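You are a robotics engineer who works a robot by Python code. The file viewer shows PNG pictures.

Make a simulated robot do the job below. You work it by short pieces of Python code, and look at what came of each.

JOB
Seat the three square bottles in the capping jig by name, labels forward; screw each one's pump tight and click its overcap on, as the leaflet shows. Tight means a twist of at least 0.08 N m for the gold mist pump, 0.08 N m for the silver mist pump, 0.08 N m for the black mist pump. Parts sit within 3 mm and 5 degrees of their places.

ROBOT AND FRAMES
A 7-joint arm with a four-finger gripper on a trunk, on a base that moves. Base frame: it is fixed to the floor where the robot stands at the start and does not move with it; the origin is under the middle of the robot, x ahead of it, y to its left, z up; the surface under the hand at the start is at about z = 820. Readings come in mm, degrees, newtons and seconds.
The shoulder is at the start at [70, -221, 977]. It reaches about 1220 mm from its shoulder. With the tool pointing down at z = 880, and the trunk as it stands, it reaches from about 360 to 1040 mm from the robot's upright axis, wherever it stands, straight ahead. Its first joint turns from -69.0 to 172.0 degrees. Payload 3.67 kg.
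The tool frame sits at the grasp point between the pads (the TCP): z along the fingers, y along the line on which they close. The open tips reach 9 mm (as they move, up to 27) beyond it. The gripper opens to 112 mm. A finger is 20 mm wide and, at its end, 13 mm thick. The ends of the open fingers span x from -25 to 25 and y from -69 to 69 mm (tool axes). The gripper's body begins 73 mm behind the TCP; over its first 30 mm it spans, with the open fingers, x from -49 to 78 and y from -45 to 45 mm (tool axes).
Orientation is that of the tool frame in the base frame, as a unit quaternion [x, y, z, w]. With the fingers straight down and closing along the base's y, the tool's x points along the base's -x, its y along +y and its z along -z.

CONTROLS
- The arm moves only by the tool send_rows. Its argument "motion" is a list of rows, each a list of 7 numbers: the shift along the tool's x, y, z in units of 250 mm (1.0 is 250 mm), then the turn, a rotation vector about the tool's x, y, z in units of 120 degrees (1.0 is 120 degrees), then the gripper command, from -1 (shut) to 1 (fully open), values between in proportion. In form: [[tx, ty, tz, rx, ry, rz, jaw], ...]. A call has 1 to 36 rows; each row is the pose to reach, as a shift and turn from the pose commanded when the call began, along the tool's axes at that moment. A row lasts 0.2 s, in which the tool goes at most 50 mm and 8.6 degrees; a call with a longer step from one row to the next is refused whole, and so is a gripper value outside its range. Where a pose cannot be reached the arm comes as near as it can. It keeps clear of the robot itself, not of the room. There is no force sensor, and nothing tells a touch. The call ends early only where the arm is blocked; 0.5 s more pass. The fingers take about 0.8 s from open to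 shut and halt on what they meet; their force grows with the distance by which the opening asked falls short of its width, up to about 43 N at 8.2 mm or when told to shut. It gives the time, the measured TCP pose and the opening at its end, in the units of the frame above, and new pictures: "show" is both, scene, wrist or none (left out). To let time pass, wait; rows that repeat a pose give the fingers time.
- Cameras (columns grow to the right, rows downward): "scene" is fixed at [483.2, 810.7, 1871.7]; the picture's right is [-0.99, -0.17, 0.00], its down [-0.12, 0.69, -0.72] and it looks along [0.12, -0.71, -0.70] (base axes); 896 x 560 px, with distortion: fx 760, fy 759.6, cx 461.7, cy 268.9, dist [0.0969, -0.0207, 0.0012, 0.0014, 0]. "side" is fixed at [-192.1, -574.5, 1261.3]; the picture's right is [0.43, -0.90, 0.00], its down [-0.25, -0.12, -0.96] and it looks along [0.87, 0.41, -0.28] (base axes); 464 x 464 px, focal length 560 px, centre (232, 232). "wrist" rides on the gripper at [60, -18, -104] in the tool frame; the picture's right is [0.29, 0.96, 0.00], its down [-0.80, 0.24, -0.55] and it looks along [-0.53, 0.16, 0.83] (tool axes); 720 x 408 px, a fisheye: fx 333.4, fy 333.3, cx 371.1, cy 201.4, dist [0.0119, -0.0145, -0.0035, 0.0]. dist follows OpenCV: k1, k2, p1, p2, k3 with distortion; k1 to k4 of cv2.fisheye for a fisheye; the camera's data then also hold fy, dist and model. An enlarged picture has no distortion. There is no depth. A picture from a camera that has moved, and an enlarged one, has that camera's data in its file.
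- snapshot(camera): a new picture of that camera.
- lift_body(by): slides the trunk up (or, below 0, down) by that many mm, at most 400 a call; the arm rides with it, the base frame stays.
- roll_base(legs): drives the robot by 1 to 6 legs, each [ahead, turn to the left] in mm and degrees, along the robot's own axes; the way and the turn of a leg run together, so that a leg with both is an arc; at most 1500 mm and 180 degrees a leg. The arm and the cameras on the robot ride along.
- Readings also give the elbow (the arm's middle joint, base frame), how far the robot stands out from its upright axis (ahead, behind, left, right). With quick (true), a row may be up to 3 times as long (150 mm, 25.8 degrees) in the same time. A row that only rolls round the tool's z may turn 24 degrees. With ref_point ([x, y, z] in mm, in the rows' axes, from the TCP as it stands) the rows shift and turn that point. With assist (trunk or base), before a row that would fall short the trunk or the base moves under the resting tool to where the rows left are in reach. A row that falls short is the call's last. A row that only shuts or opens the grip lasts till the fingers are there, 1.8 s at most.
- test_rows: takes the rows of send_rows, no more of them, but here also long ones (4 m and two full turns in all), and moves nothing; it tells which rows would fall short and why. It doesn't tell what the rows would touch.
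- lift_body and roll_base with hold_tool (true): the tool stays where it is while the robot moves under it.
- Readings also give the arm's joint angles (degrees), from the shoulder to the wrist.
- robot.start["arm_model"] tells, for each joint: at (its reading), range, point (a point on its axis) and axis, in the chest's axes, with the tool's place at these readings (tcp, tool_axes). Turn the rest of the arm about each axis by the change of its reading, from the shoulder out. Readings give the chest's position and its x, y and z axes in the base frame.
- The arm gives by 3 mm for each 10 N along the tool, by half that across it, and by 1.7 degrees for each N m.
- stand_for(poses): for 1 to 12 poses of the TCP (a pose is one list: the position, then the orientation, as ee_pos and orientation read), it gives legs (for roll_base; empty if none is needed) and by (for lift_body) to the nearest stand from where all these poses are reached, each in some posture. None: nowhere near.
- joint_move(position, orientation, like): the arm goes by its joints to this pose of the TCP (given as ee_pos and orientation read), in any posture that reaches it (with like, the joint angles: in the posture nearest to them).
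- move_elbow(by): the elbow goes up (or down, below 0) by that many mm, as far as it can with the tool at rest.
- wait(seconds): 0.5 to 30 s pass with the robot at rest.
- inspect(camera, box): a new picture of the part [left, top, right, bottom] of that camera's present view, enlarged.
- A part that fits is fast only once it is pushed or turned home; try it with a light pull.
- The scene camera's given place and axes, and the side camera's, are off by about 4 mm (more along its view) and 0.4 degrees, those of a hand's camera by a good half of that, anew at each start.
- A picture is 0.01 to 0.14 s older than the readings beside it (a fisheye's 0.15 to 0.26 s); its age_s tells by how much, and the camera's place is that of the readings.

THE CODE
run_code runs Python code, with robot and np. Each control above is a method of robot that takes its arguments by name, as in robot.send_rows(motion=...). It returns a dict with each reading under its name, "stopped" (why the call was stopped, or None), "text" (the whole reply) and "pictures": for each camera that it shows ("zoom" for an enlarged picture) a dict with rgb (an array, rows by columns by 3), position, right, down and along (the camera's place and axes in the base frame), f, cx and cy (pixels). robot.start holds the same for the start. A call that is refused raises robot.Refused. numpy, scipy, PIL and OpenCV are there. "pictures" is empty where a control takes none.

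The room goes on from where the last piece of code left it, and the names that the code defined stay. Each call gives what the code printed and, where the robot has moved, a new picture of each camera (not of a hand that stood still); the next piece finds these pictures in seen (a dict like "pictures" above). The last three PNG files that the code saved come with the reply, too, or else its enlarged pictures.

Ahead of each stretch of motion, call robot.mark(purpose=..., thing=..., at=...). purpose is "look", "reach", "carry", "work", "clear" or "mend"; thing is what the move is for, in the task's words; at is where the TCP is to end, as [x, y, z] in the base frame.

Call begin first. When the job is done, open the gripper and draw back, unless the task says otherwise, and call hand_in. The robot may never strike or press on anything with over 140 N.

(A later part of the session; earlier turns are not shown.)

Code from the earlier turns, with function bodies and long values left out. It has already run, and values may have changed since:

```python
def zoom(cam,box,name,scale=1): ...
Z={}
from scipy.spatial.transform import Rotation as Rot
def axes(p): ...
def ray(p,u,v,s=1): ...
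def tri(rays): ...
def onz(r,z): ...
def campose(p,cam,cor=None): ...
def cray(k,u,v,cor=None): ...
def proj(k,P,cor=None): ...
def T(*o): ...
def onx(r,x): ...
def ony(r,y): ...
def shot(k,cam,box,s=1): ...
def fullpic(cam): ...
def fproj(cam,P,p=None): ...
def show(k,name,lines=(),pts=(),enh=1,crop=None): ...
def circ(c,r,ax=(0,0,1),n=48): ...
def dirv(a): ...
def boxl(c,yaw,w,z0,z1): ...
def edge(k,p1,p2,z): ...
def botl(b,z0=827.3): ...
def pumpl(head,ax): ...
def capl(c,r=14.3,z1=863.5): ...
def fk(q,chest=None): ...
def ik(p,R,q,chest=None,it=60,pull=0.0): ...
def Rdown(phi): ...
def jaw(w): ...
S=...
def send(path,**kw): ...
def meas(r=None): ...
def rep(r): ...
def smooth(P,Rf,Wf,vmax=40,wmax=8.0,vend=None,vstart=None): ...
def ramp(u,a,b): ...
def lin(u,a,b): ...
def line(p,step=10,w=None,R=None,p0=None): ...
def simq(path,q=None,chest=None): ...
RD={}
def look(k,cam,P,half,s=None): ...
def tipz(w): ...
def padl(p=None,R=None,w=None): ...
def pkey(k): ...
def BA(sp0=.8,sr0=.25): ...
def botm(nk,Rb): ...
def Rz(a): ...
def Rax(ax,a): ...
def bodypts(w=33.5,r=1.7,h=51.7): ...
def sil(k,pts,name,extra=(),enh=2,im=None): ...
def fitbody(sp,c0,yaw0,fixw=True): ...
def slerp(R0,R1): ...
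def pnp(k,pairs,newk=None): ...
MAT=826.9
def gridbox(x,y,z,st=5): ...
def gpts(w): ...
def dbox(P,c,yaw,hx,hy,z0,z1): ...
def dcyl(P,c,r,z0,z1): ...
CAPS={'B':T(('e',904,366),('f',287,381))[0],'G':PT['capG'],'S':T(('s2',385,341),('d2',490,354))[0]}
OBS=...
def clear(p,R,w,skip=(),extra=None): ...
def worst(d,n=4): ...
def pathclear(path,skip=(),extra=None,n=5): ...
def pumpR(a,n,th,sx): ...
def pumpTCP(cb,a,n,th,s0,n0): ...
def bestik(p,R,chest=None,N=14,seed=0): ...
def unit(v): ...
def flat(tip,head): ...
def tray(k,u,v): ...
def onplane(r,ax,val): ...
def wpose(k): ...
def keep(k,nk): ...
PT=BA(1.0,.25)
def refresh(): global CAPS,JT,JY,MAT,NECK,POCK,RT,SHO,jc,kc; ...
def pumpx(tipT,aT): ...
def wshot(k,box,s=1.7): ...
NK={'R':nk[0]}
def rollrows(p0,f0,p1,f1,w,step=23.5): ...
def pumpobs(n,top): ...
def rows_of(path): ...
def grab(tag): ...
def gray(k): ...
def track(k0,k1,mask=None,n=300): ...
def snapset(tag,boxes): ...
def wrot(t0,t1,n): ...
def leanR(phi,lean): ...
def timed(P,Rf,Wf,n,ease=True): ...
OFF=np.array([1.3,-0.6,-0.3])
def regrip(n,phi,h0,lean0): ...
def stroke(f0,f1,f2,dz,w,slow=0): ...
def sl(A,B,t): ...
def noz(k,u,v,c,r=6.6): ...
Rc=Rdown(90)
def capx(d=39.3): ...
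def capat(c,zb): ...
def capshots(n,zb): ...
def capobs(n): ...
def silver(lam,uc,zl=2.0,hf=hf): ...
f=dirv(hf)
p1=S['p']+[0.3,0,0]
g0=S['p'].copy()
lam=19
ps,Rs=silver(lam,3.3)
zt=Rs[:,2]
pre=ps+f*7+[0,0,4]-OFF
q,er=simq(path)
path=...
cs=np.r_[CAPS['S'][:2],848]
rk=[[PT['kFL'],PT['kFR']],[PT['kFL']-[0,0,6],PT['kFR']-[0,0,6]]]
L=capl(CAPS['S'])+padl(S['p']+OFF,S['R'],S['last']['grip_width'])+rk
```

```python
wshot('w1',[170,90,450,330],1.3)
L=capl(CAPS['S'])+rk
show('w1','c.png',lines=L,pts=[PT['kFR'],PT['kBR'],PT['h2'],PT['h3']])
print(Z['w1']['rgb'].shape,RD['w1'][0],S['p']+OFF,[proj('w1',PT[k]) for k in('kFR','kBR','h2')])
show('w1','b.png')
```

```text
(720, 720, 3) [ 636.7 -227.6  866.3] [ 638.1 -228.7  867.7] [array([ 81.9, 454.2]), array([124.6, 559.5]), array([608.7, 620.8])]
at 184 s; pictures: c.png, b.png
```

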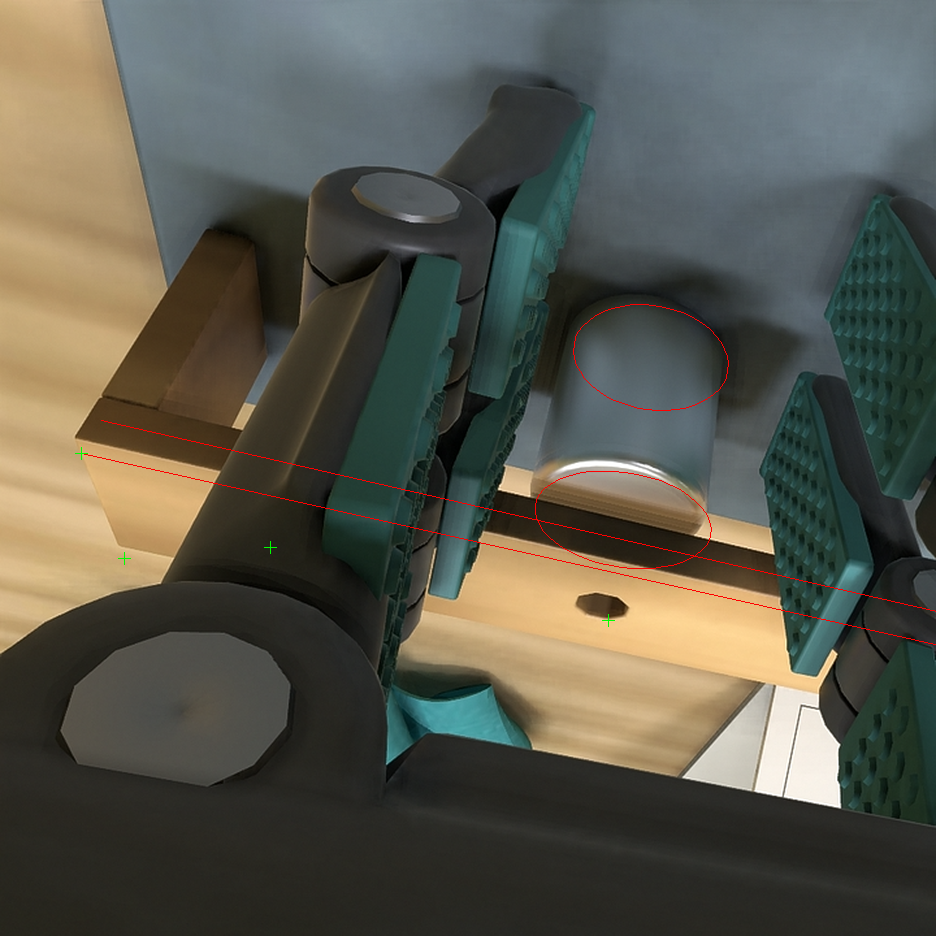

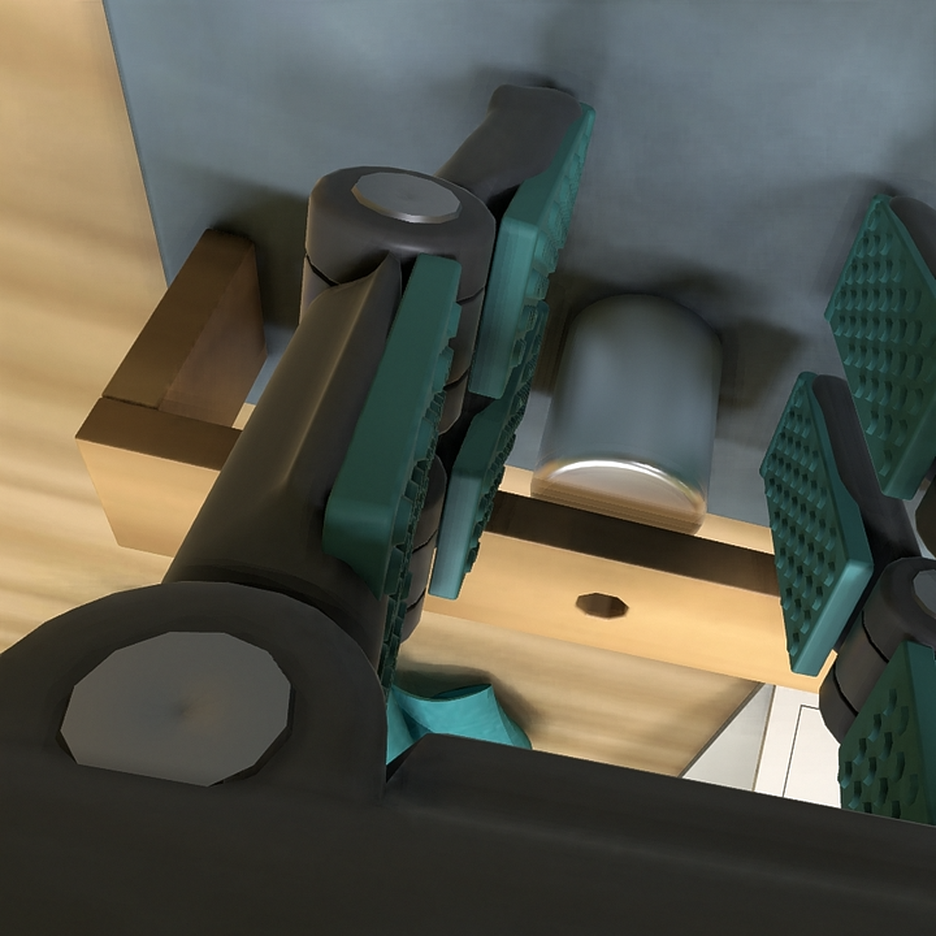

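```python
x=pnp('w1',[(PT['kFR'],(75.5,437.5)),(PT['kBR'],(117,546)),(PT['h2'],(602,605)),(np.r_[PT['kFR'][:2],MAT],(207,229))])
pw=RD['w1'][0]+x[:3];Rw=Rot.from_rotvec(np.radians(x[3:])).as_matrix()@RD['w1'][1]
print('true',pw,'plan',S['p']+OFF,'rot',np.degrees(Rot.from_matrix(Rw@Rs.T).as_rotvec()))
rk=[[PT['kFL'],PT['kFR']],[PT['kFL']-[0,0,7.2],PT['kFR']-[0,0,7.2]]]
show('w1f','c.png',lines=capl(CAPS['S'])+rk+padl(pw,Rw,40))
look('s1','scene',cs+[-25,0,0],40);look('d1','side',cs+[-25,0,0],45)
show('s1','a.png',lines=padl(pw,Rw,40)+rk);show('d1','b.png',lines=padl(pw,Rw,40)+rk)
b=-f;ey=Rs[:,1]
d=pw-ps;print('from the grasp: back',d@b,'side',d@ey,'up',d[2])
```

```text
pnp [1.06, 1.33, 2.38, 0.29, 0.17, 0.1] max res 0.15704317022126643
true [ 637.7 -226.2  868.7] plan [ 638.1 -228.7  867.7] rot [ 0.1  0.1 -0. ]
from the grasp: back -8.115053665547936 side 2.2392068895391857 up 5.020274266519664
at 184 s; pictures: c.png, a.png, b.png
```

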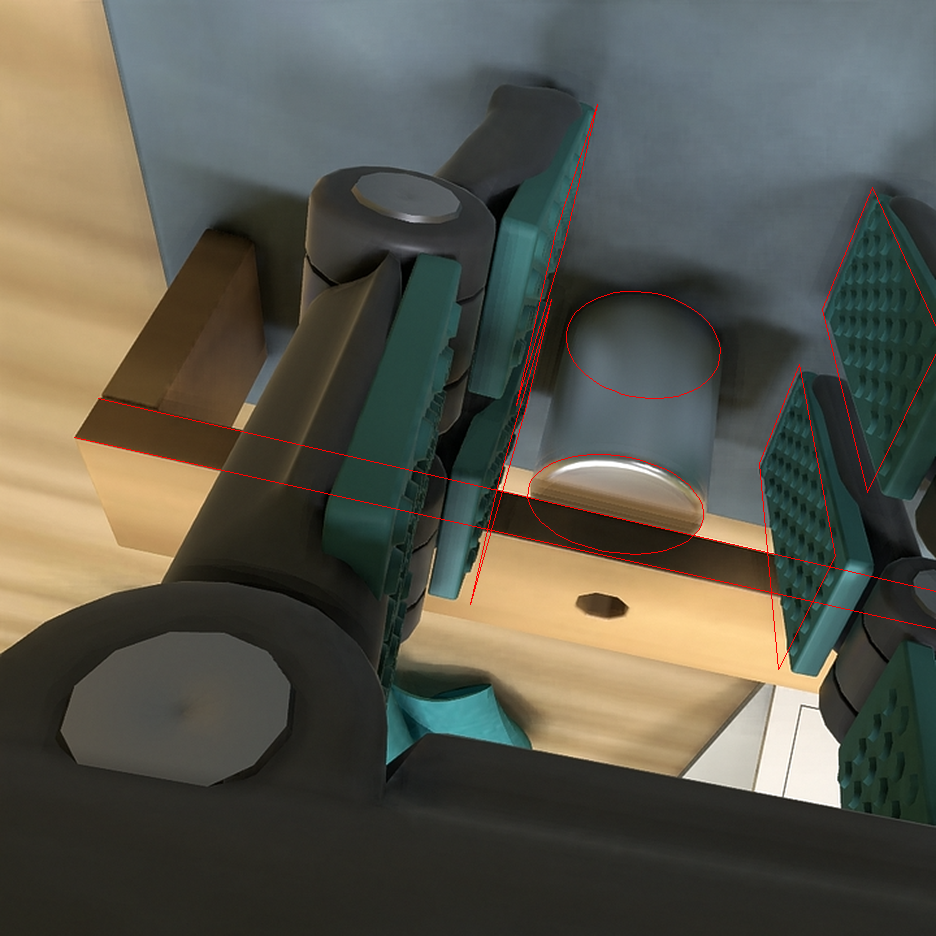

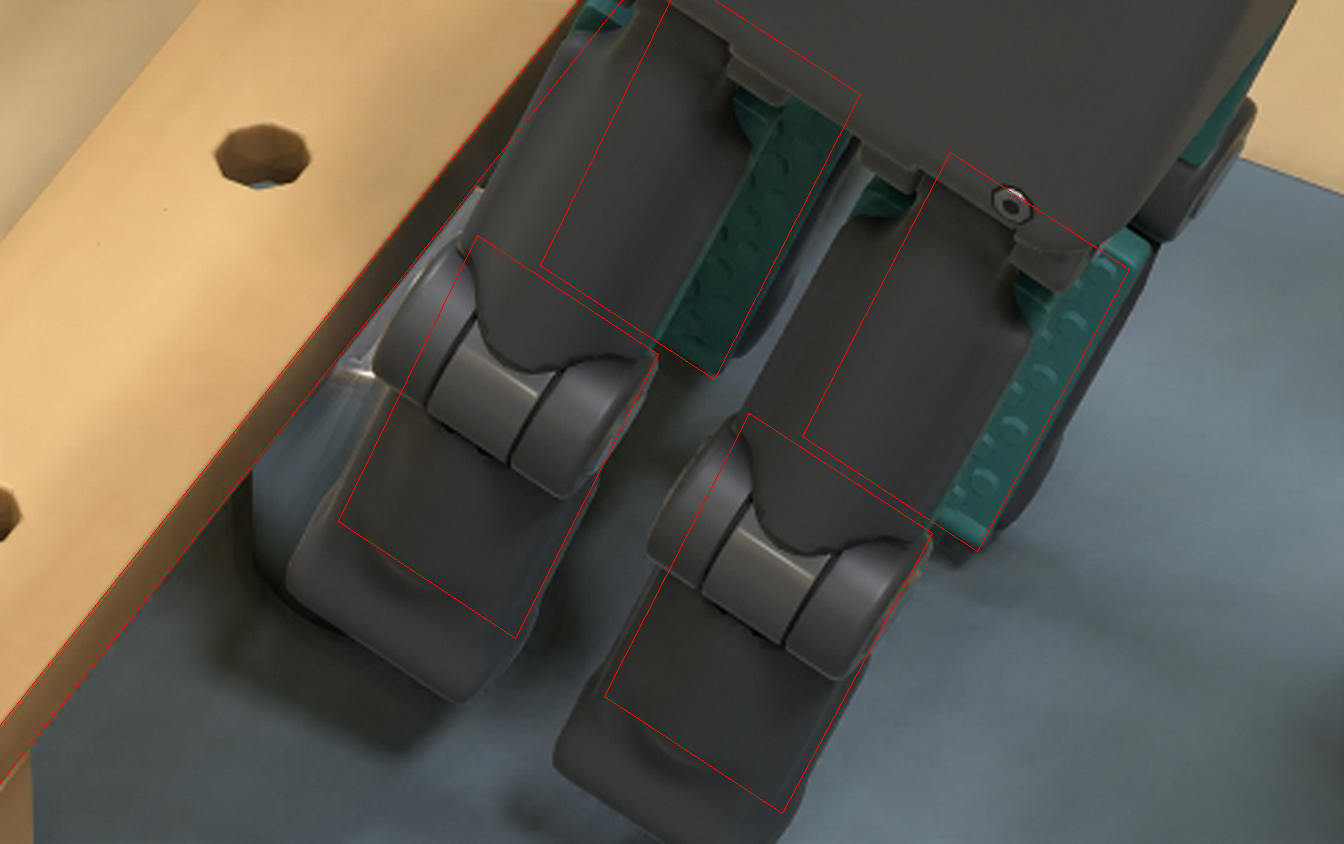

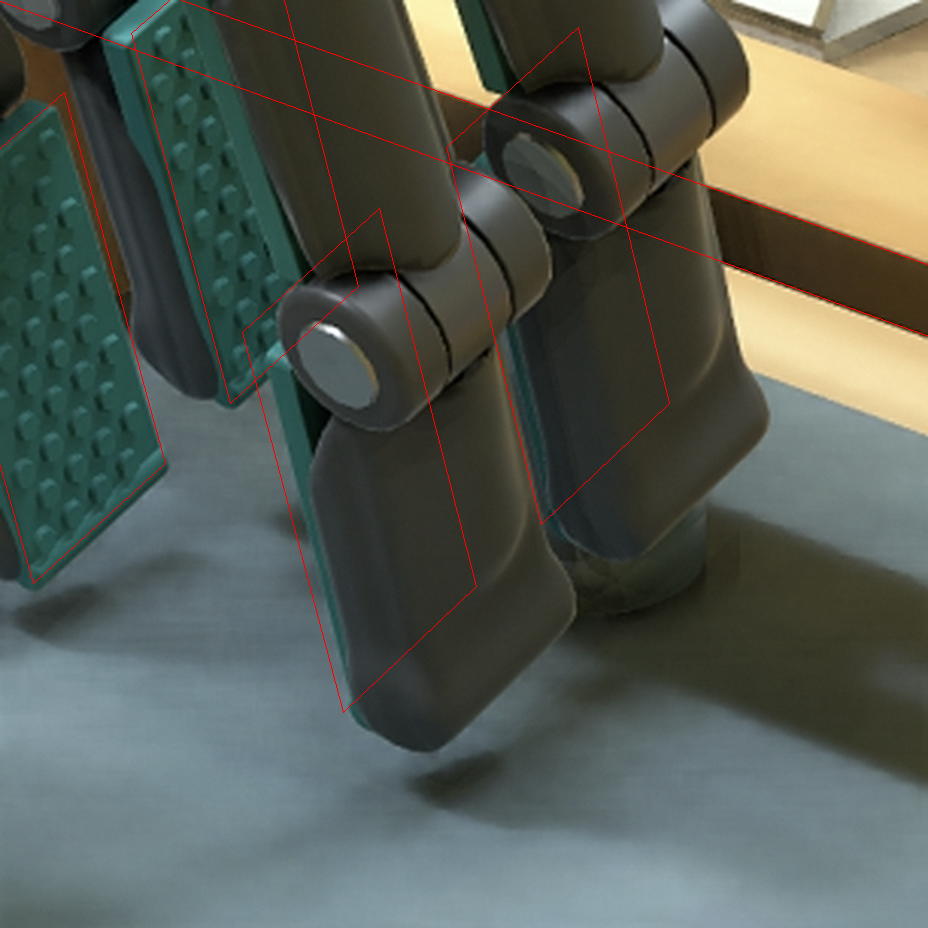

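```python
p0=S['p'].copy();dv=b*7.7-ey*1.9+[0,0,-4.5]
robot.mark(purpose='reach',thing='silver overcap',at=ps.tolist())
send([(p0+b*2.5-ey*1.5+[0,0,-3],Rs,39),(p0+b*5.5-ey*1.9+[0,0,-4.3],Rs,39),(p0+dv,Rs,39)])
pw2=pw+dv+ey*-0.3+[0,0,-0.3]
look('s1','scene',cs+[-25,0,0],40);look('d1','side',cs+[-25,0,0],45);wshot('w1',[170,90,450,330],1.3)
show('s1','a.png',lines=padl(pw2,Rs,40)+rk);show('d1','b.png',lines=padl(pw2,Rs,40)+rk);show('w1','c.png')
print(pw2,ps)
```

```text
t 184.5 stop None pos [ 644.4 -234.2  863. ] err [ 0.9 -1.8 -0.5] rot err [-0.03, -0.13, -0.08] w 39.7 
  q [151.1, 35.0, 26.6, 126.7, -80.1, -49.7, 86.4] elbow [309.6, -507.4, 1343.3] chest [0.3, 0.3, 976.2]
[ 644.3 -230.8  863.9] [ 644.7 -231.   863.7]
at 185 s; pictures: scene, wrist, side, a.png, b.png, c.png
```

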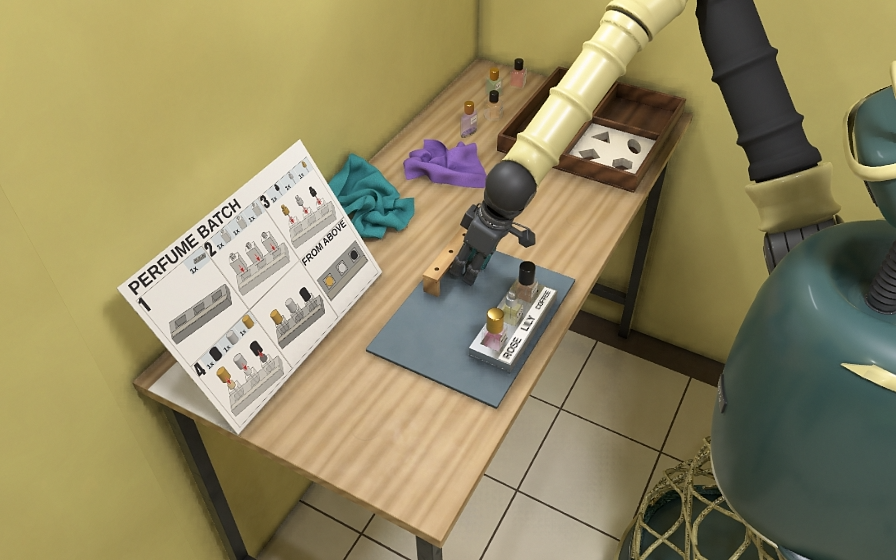

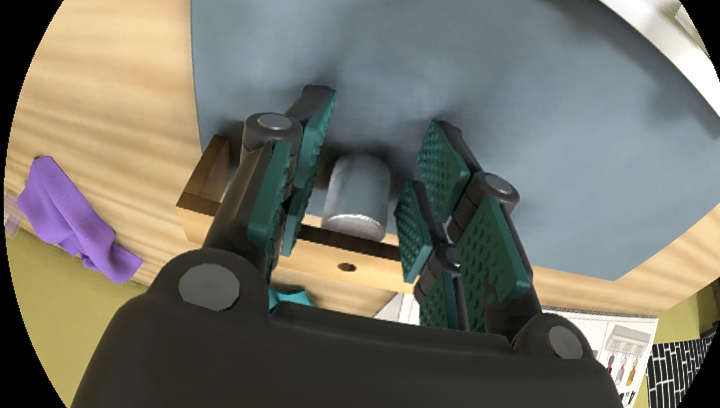

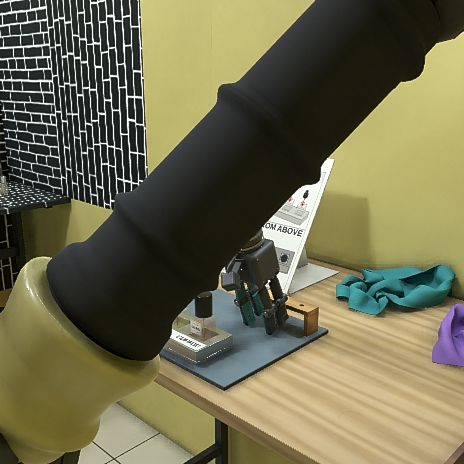

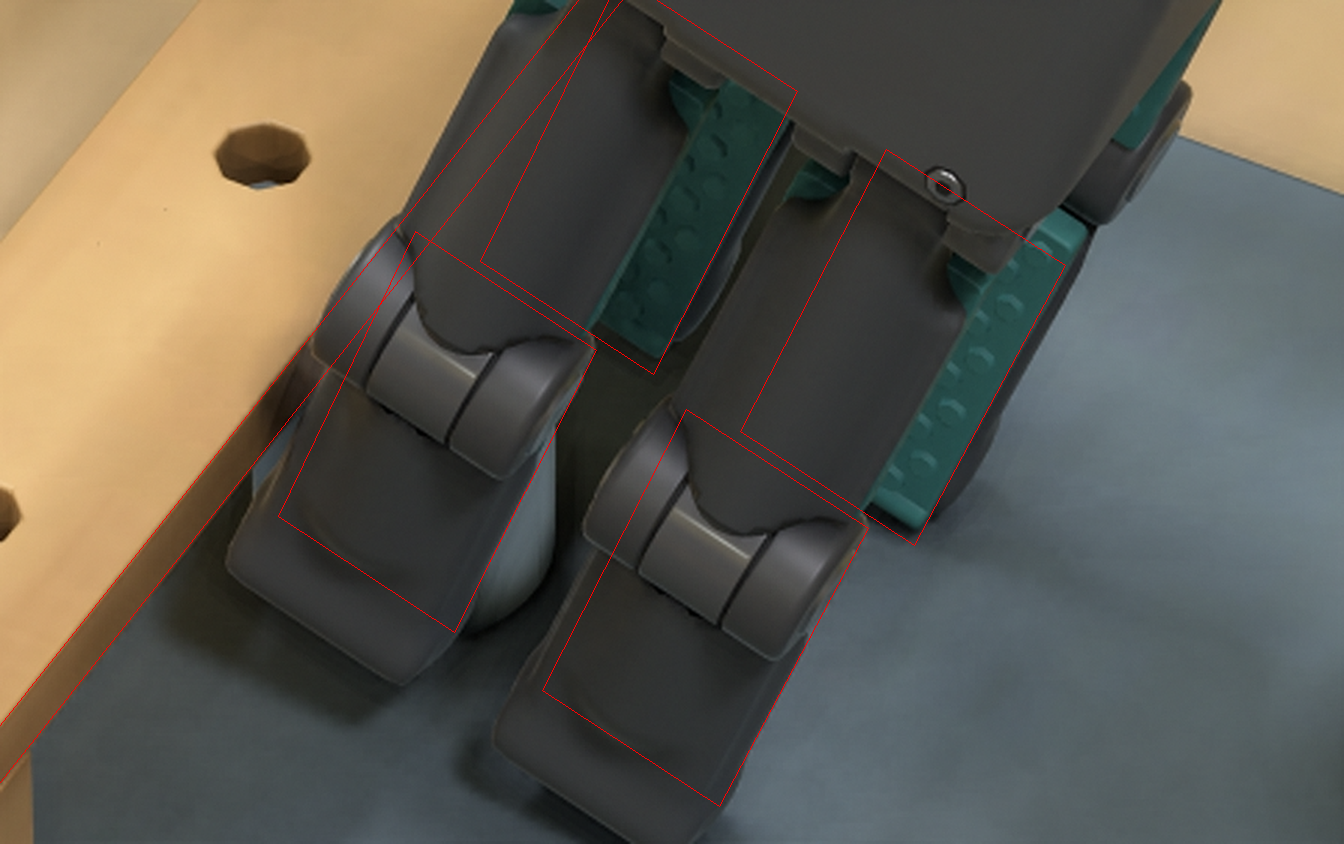

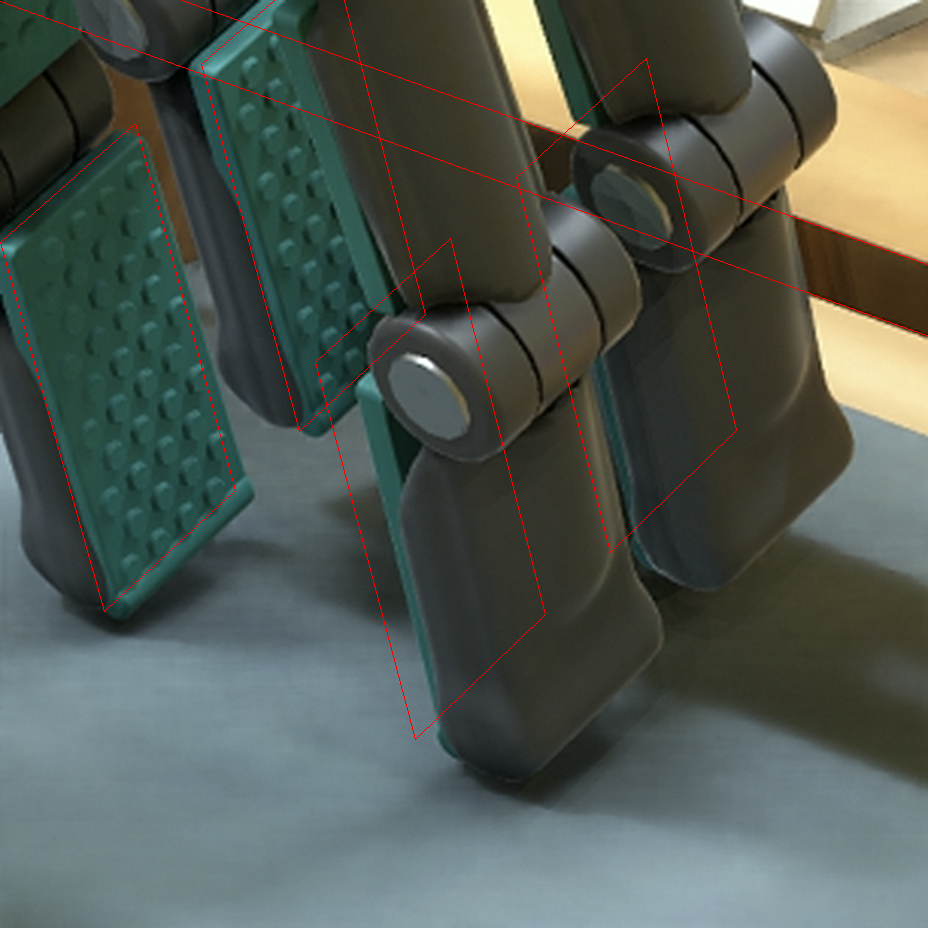

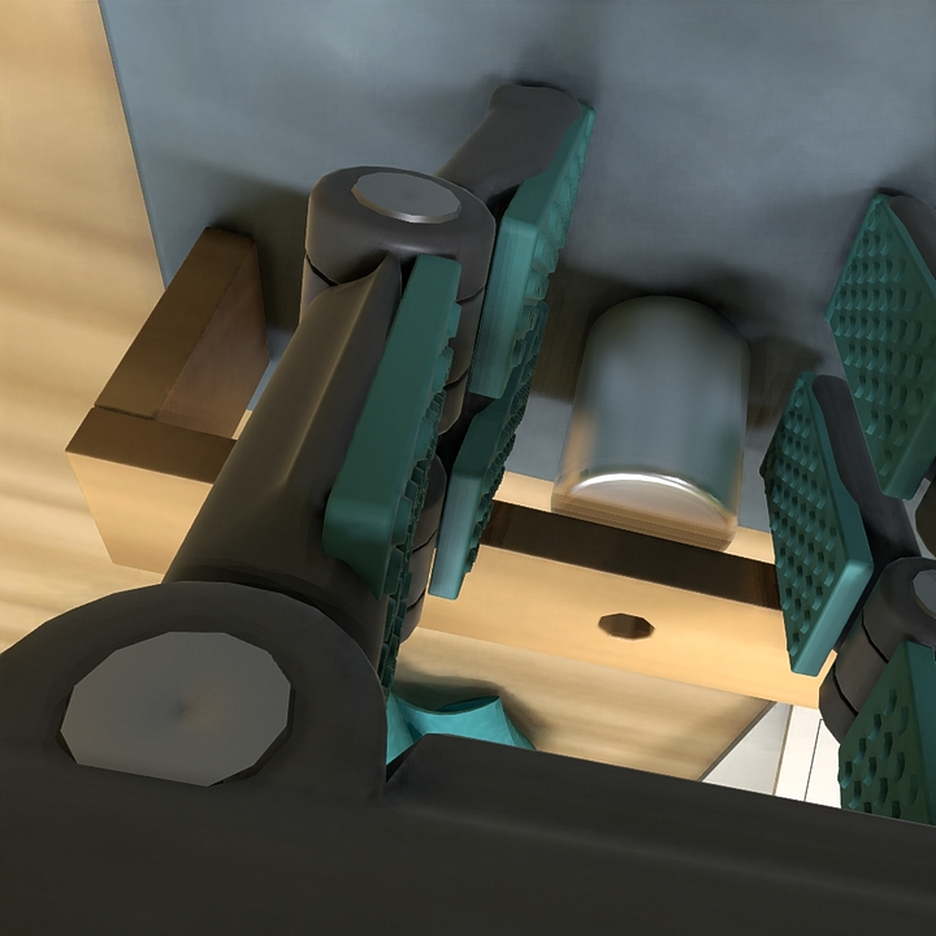

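```python
x=pnp('w1',[(PT['kFR'],(65,450.5)),(PT['kBR'],(112,563)),(PT['h2'],(626,626)),(np.r_[PT['kFR'][:2],MAT],(205,227))])
pw=RD['w1'][0]+x[:3];Rw=Rot.from_rotvec(np.radians(x[3:])).as_matrix()@RD['w1'][1]
d=pw-ps;print(pw,'from the grasp: back',d@b,'side',d@ey,'up',d[2], 'rot',np.degrees(Rot.from_matrix(Rw@Rs.T).as_rotvec()))
cn=pw+Rw@np.array([-25,0,27.]);print('corner u',(cn-CAPS['S'])@b,'z',cn[2]-MAT,'low corner',(pw+Rw@np.array([25,0,27.]))[2]-MAT)
K=PT['kFL']-[0,0,7.2];print('rack gap',-(Rw.T@(K-pw))[0]-25)
show('w1f','c.png',lines=capl(CAPS['S'])+rk+padl(pw,Rw,40))
```

```text
pnp [-0.46, 1.59, 0.51, 0.27, 0.09, -0.04] max res 0.14375871173878996
[ 643.7 -231.8  862.1] from the grasp: back -0.6476373326406418 side -1.096852507639655 up -1.5314809793594577 rot [ 0.1 -0.1 -0.1]
corner u 2.665604710929544 z 16.771644207505688 low corner 0.4573126678083099
rack gap 2.7506251825817074
at 185 s; pictures: c.png
```

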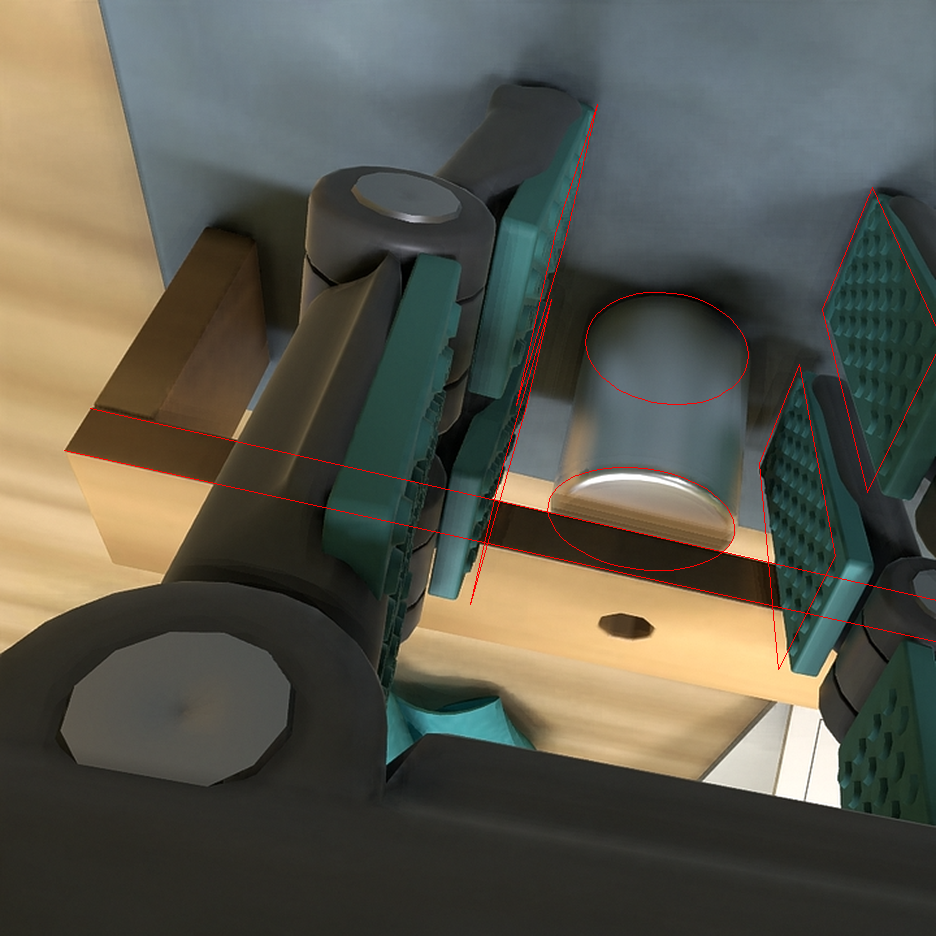

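```python
p1=S['p']+b*0.9+ey*1.0+[0,0,0.4]
robot.mark(purpose='reach',thing='silver overcap',at=ps.tolist())
send([(p1,Rs,36),(p1,Rs,21)])
look('s1','scene',cs+[-25,0,0],40);look('d1','side',cs+[-25,0,0],45);wshot('w1',[170,90,450,330],1.3)
show('s1','a.png',lines=capl(CAPS['S'])+rk);show('d1','b.png',lines=capl(CAPS['S'])+rk);show('w1','c.png')
```

```text
t 185.4 stop None pos [ 645.7 -232.5  863.2] err [ 1.1 -0.8 -0.7] rot err [-0.03, -0.13, -0.08] w 28.7 
  q [151.0, 34.8, 26.7, 126.6, -79.9, -49.6, 86.4] elbow [306.8, -505.2, 1342.3] chest [0.3, 0.4, 976.2]
at 185 s; pictures: scene, wrist, side, a.png, b.png, c.png
```

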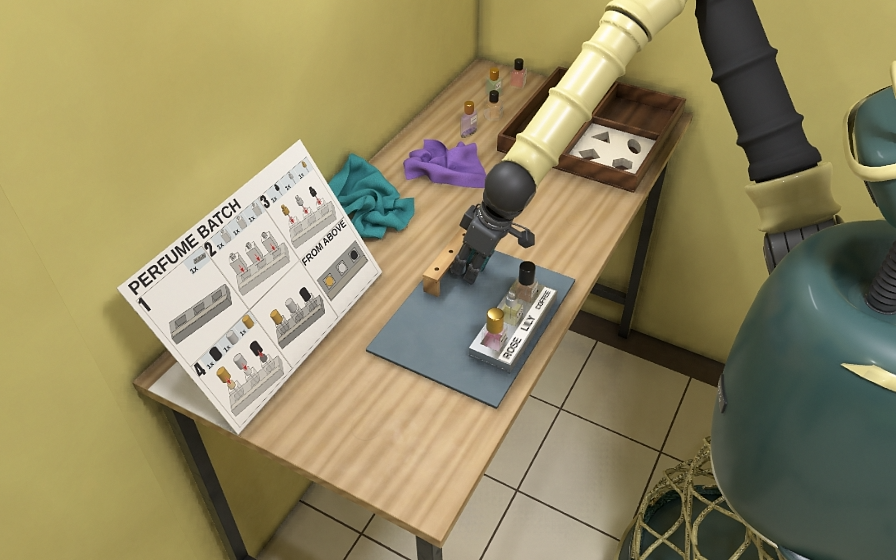

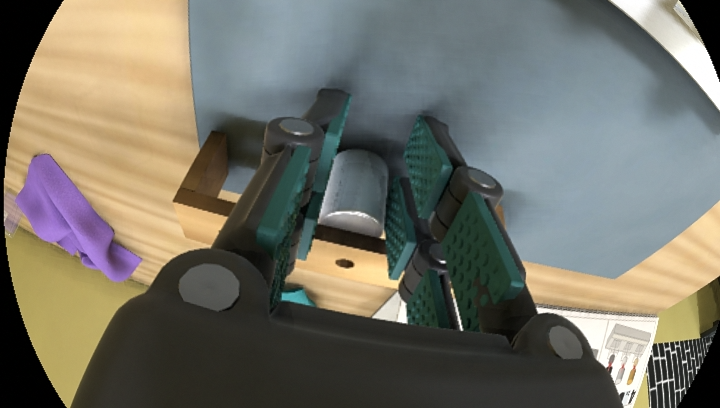

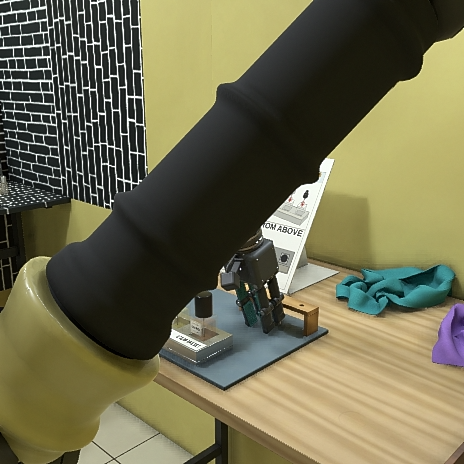

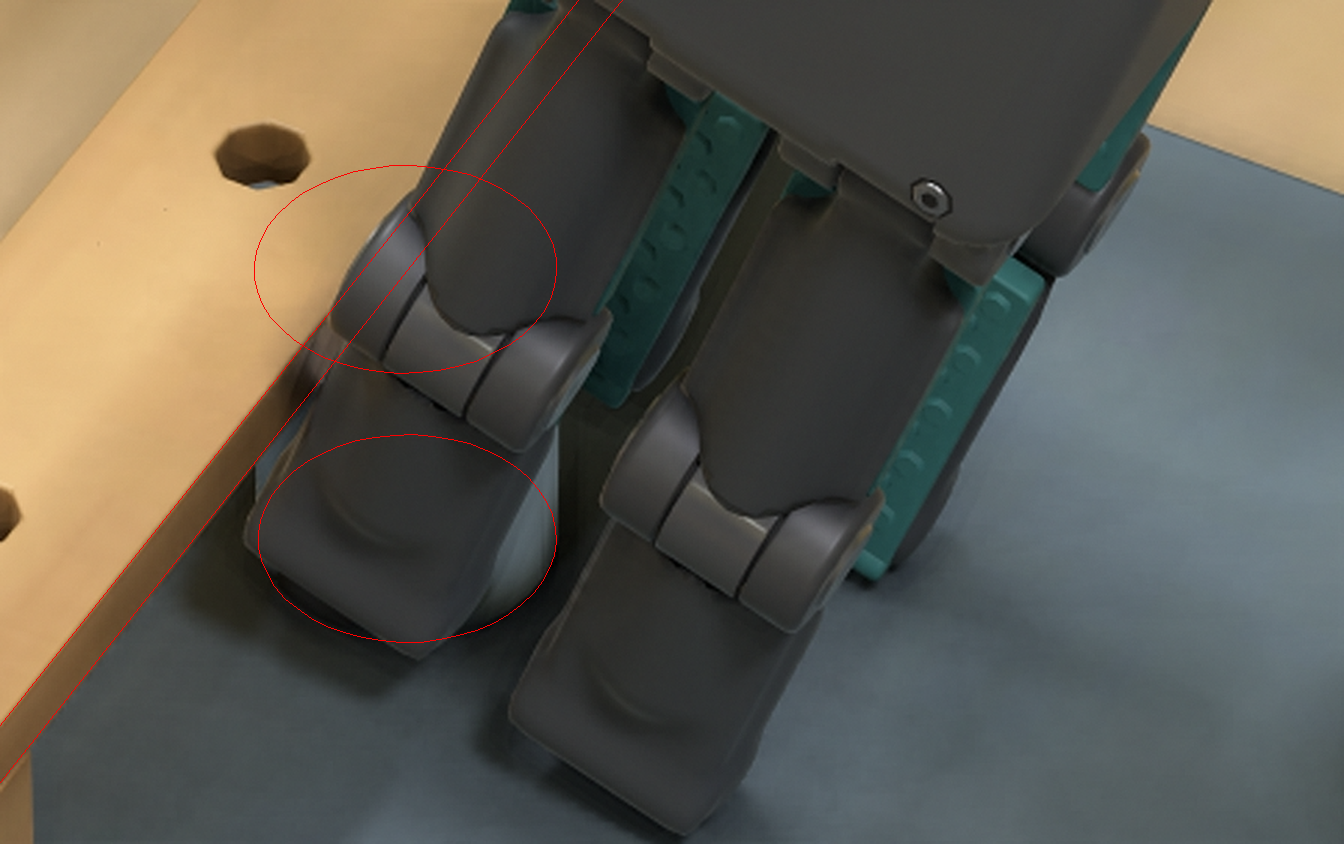

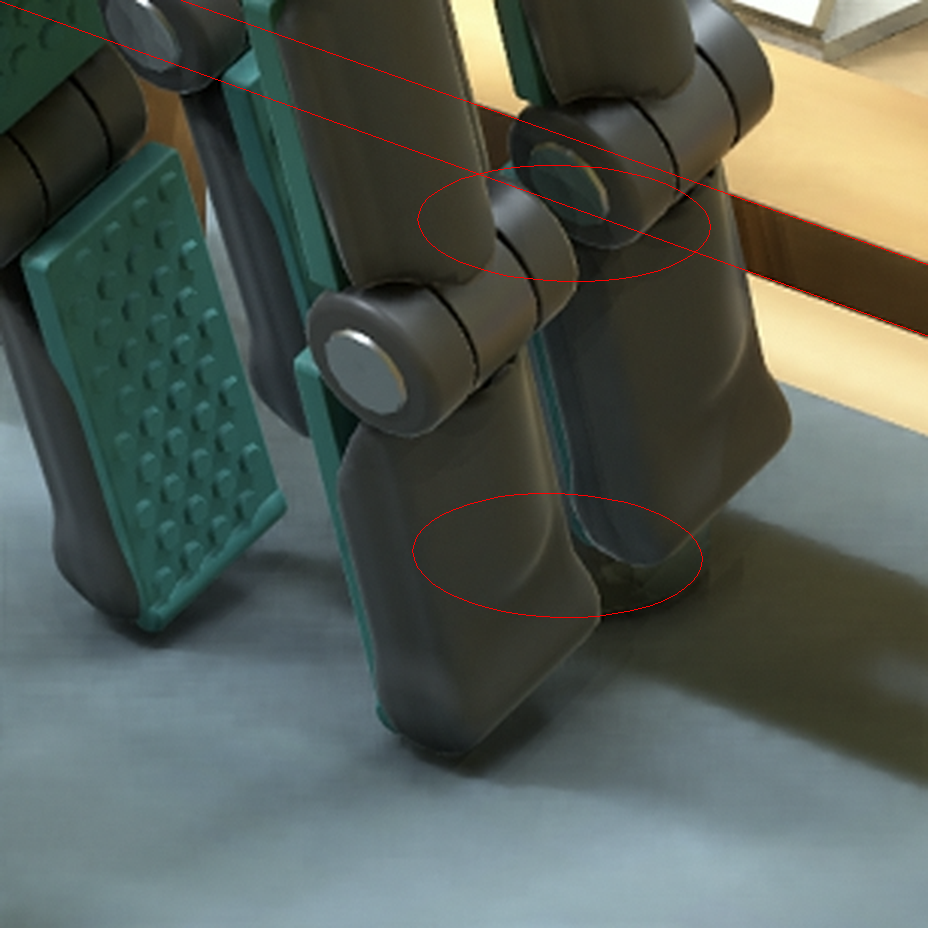

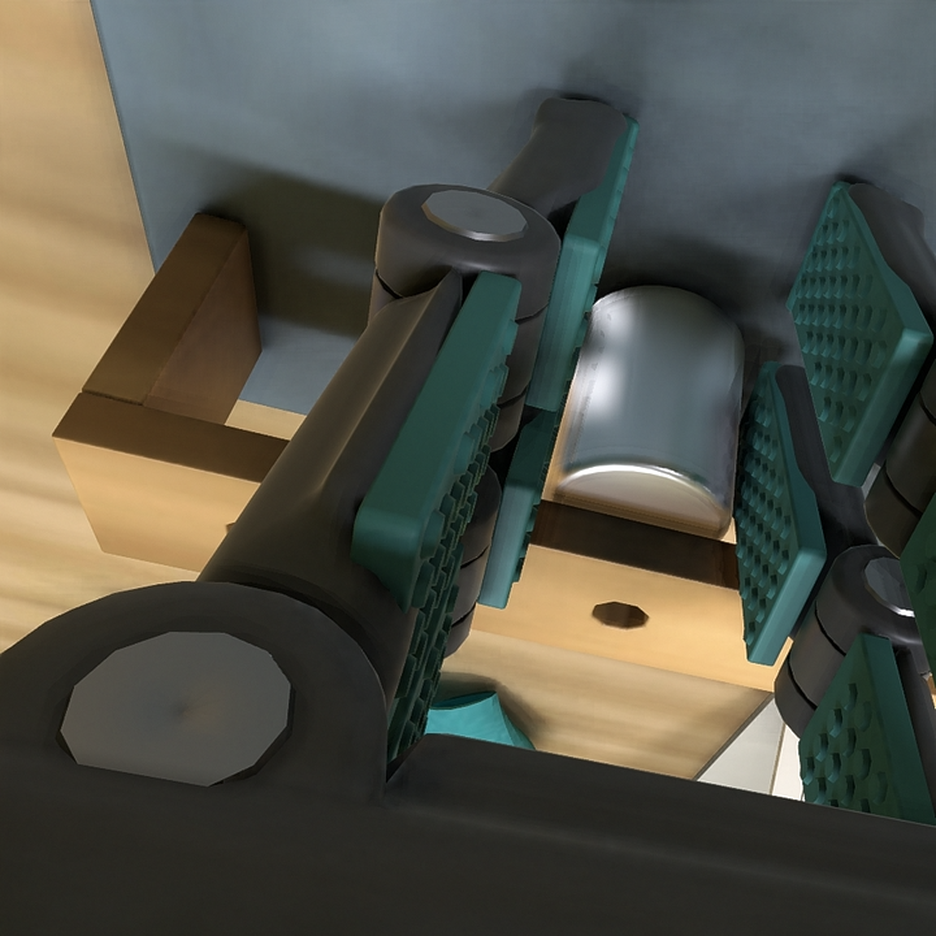

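```python
x=pnp('w1',[(PT['kFR'],(52,435)),(PT['kBR'],(104,551)),(PT['h2'],(619,614)),(np.r_[PT['kFR'][:2],MAT],(195,213))])
pw=RD['w1'][0]+x[:3];Rw=Rot.from_rotvec(np.radians(x[3:])).as_matrix()@RD['w1'][1]
show('w1f','c.png',lines=capl(CAPS['S'])+rk);keep('w1f','wS')
capT=Rw.T@(np.r_[CAPS['S'][:2],MAT]-pw);upT=Rw.T@np.array([0,0,1.]);print(pw,capT,upT)
p0=S['p'].copy();off=np.r_[CAPS['S'][:2],MAT]-(p0+OFF);print('cap bottom from cmd+OFF',off)
off=Rs@capT
e=np.r_[NK['L'][:2],922]-off-OFF
out=[(p0+f*d+[0,0,z],Rs,21) for d,z in((3,1.0),(9,1.2),(16,1.3),(22,2.0))]
o=out[-1][0]
rest=smooth([o,o+f*5+[0,0,16],o+f*9+[0,14,62],o*.45+e*.55+[14,8,58],e+[8,-6,12],e],lambda u:Rs,lambda u:21,vend=5,vmax=32,vstart=8)
path=out+rest
ex=np.array([np.r_[capT+upT*hh+13.3*(np.cos(t)*np.array([0,1,0])+np.sin(t)*np.cross(upT,[0,1,0])),1] for t in np.linspace(0,6.28,16) for hh in(1,17,34.5)])
OBS.pop('capS',None)
print(len(path),pathclear([(p+OFF,R,29) for p,R,w in rest],extra=ex,n=7));print([np.round(p+OFF+off).tolist() for p,_,_ in path])
print([clear(p+OFF,R,29,extra=ex)['pumpC'] for p,R,w in path]);print([clear(p+OFF,R,29,extra=ex)['rack'] for p,R,w in path])
q,er=simq(path);print(er,np.round(q[-1]));print(robot.test_rows(motion=rows_of(path))['text'][:100])
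```

```text
pnp [1.06, 0.55, 0.97, 0.15, -0.06, -0.21] max res 0.18614787667771845
[ 645.9 -230.6  863. ] [-15.   -0.6  42.3] [-0.3  0.  -0.9]
cap bottom from cmd+OFF [ 26.4  -8.  -35.6]
15 [('pumpL', (7.0, 10)), ('rack', (8.9, 0)), ('mat', (11.5, 0)), ('table', (18.5, 0)), ('pumpC', (18.6, 6)), ('neckL', (21.3, 10)), ('pumpR', (26.1, 10))]
[[669.0, -241.0, 829.0], [664.0, -239.0, 830.0], [657.0, -237.0, 830.0], [651.0, -235.0, 830.0], [648.0, -234.0, 840.0], [646.0, -231.0, 857.0], [644.0, -222.0, 883.0], [638.0, -206.0, 908.0], [628.0, -186.0, 926.0], [614.0, -162.0, 939.0], [593.0, -141.0, 938.0], [574.0, -127.0, 936.0], [562.0, -119.0, 934.0], [556.0, -114.0, 928.0], [555.0, -113.0, 922.0]]
[16.6, 14.9, 13.6, 13.7, 21.2, 35.6, 43.4, 44.5, 34.4, 23.1, 18.6, 26.0, 30.7, 30.1, 28.0]
[2.7, 2.5, 2.4, 5.9, 8.9, 12.0, 19.5, 43.8, 68.7, 91.7, 111.8, 130.0, 141.4, 145.2, 144.8]
1.584769454938511e-05 [160.  28.  42. 135. -65. -56.  96.]
every row is in reach
at 185 s; pictures: scene, wrist, side, c.png
```

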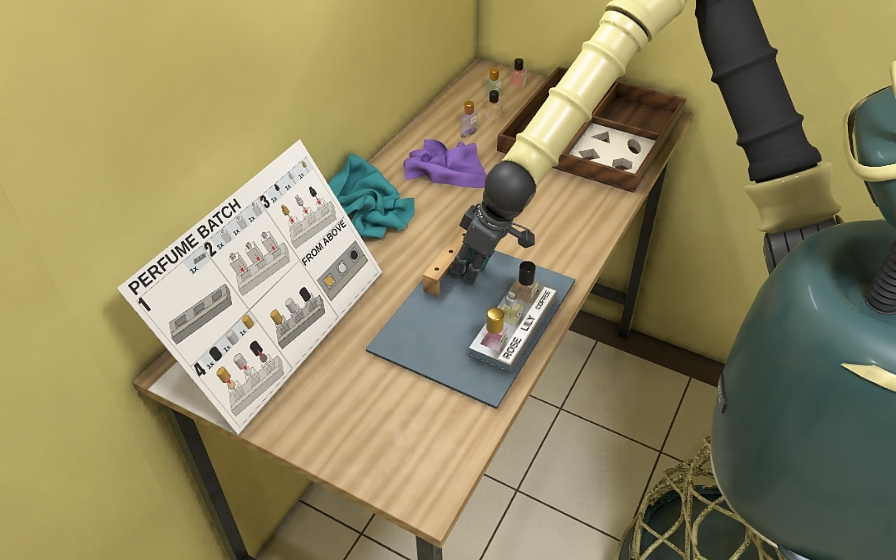

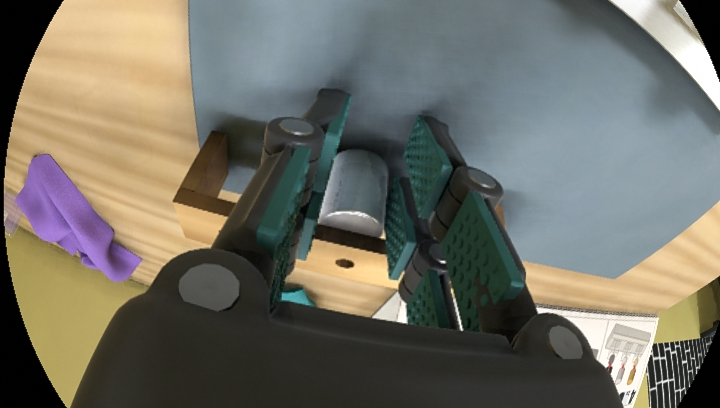

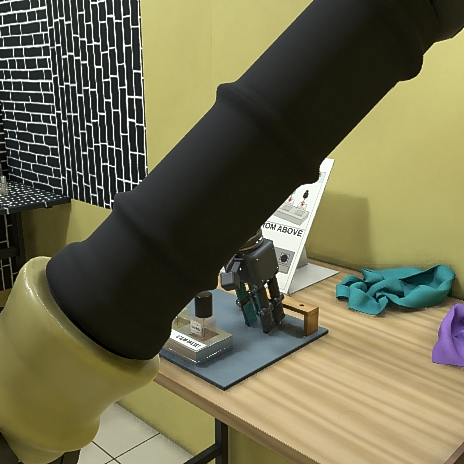

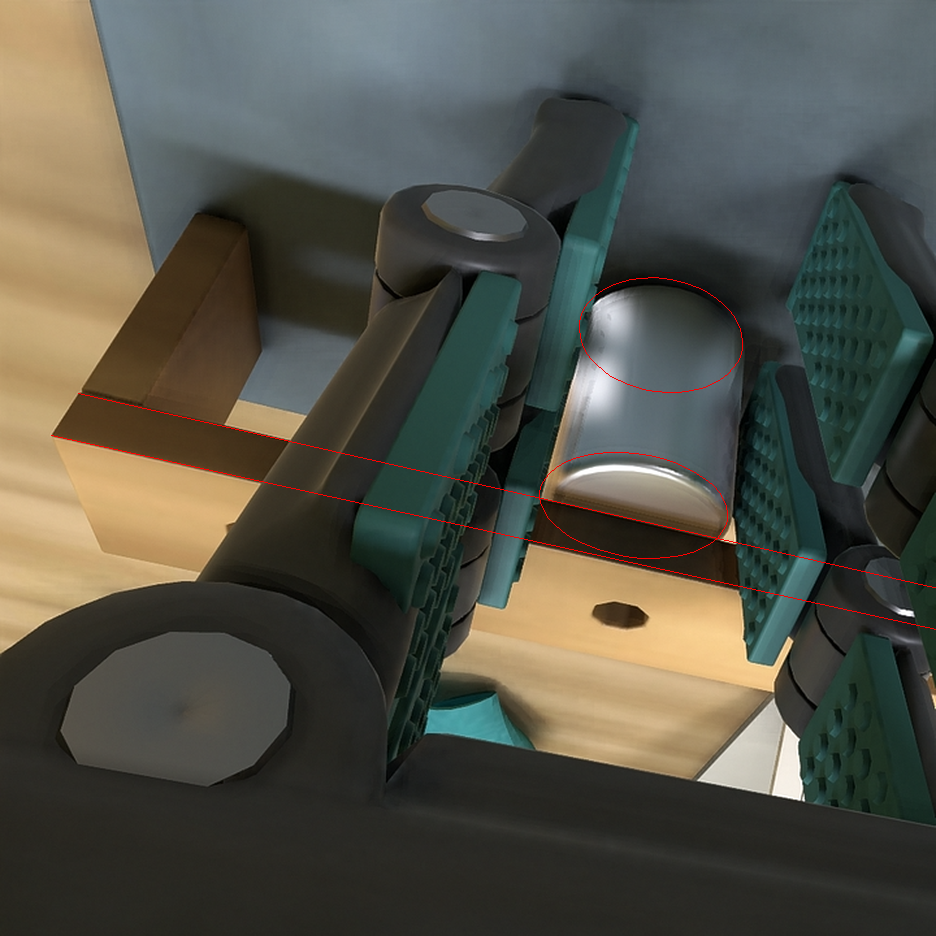

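```python
out=[(p0+f*d+[0,0,z],Rs,21) for d,z in((3,0.3),(9,0.5),(16,0.6),(22,1.2))]
path=out+rest
robot.mark(purpose='carry',thing='silver overcap to LILY',at=(e+OFF).tolist())
send(path)
def capshots2(n,zb):
    look('s1','scene',NK[n]+[0,0,12],48);look('d1','side',NK[n]+[0,0,12],48)
    wshot('w1',[170,90,450,330],1.3)
    L=capat(NK[n],zb)+[circ(NK[n]+[0,0,-11.5],10.5)]
    show('s1','a.png',lines=L);show('d1','b.png',lines=L);show('w1','c.png',lines=L)
capshots2('L',922)
```

```text
t 188.8 stop None pos [ 528.2 -102.7  959. ] err [1.1 0.4 1.6] rot err [-0.03, -0.13, -0.08] w 28.7 
  q [156.4, 30.9, 46.3, 134.5, -67.5, -60.6, 98.3] elbow [276.9, -463.5, 1388.2] chest [-0.4, 0.1, 977.9]
at 189 s; pictures: scene, wrist, side, a.png, b.png, c.png
```

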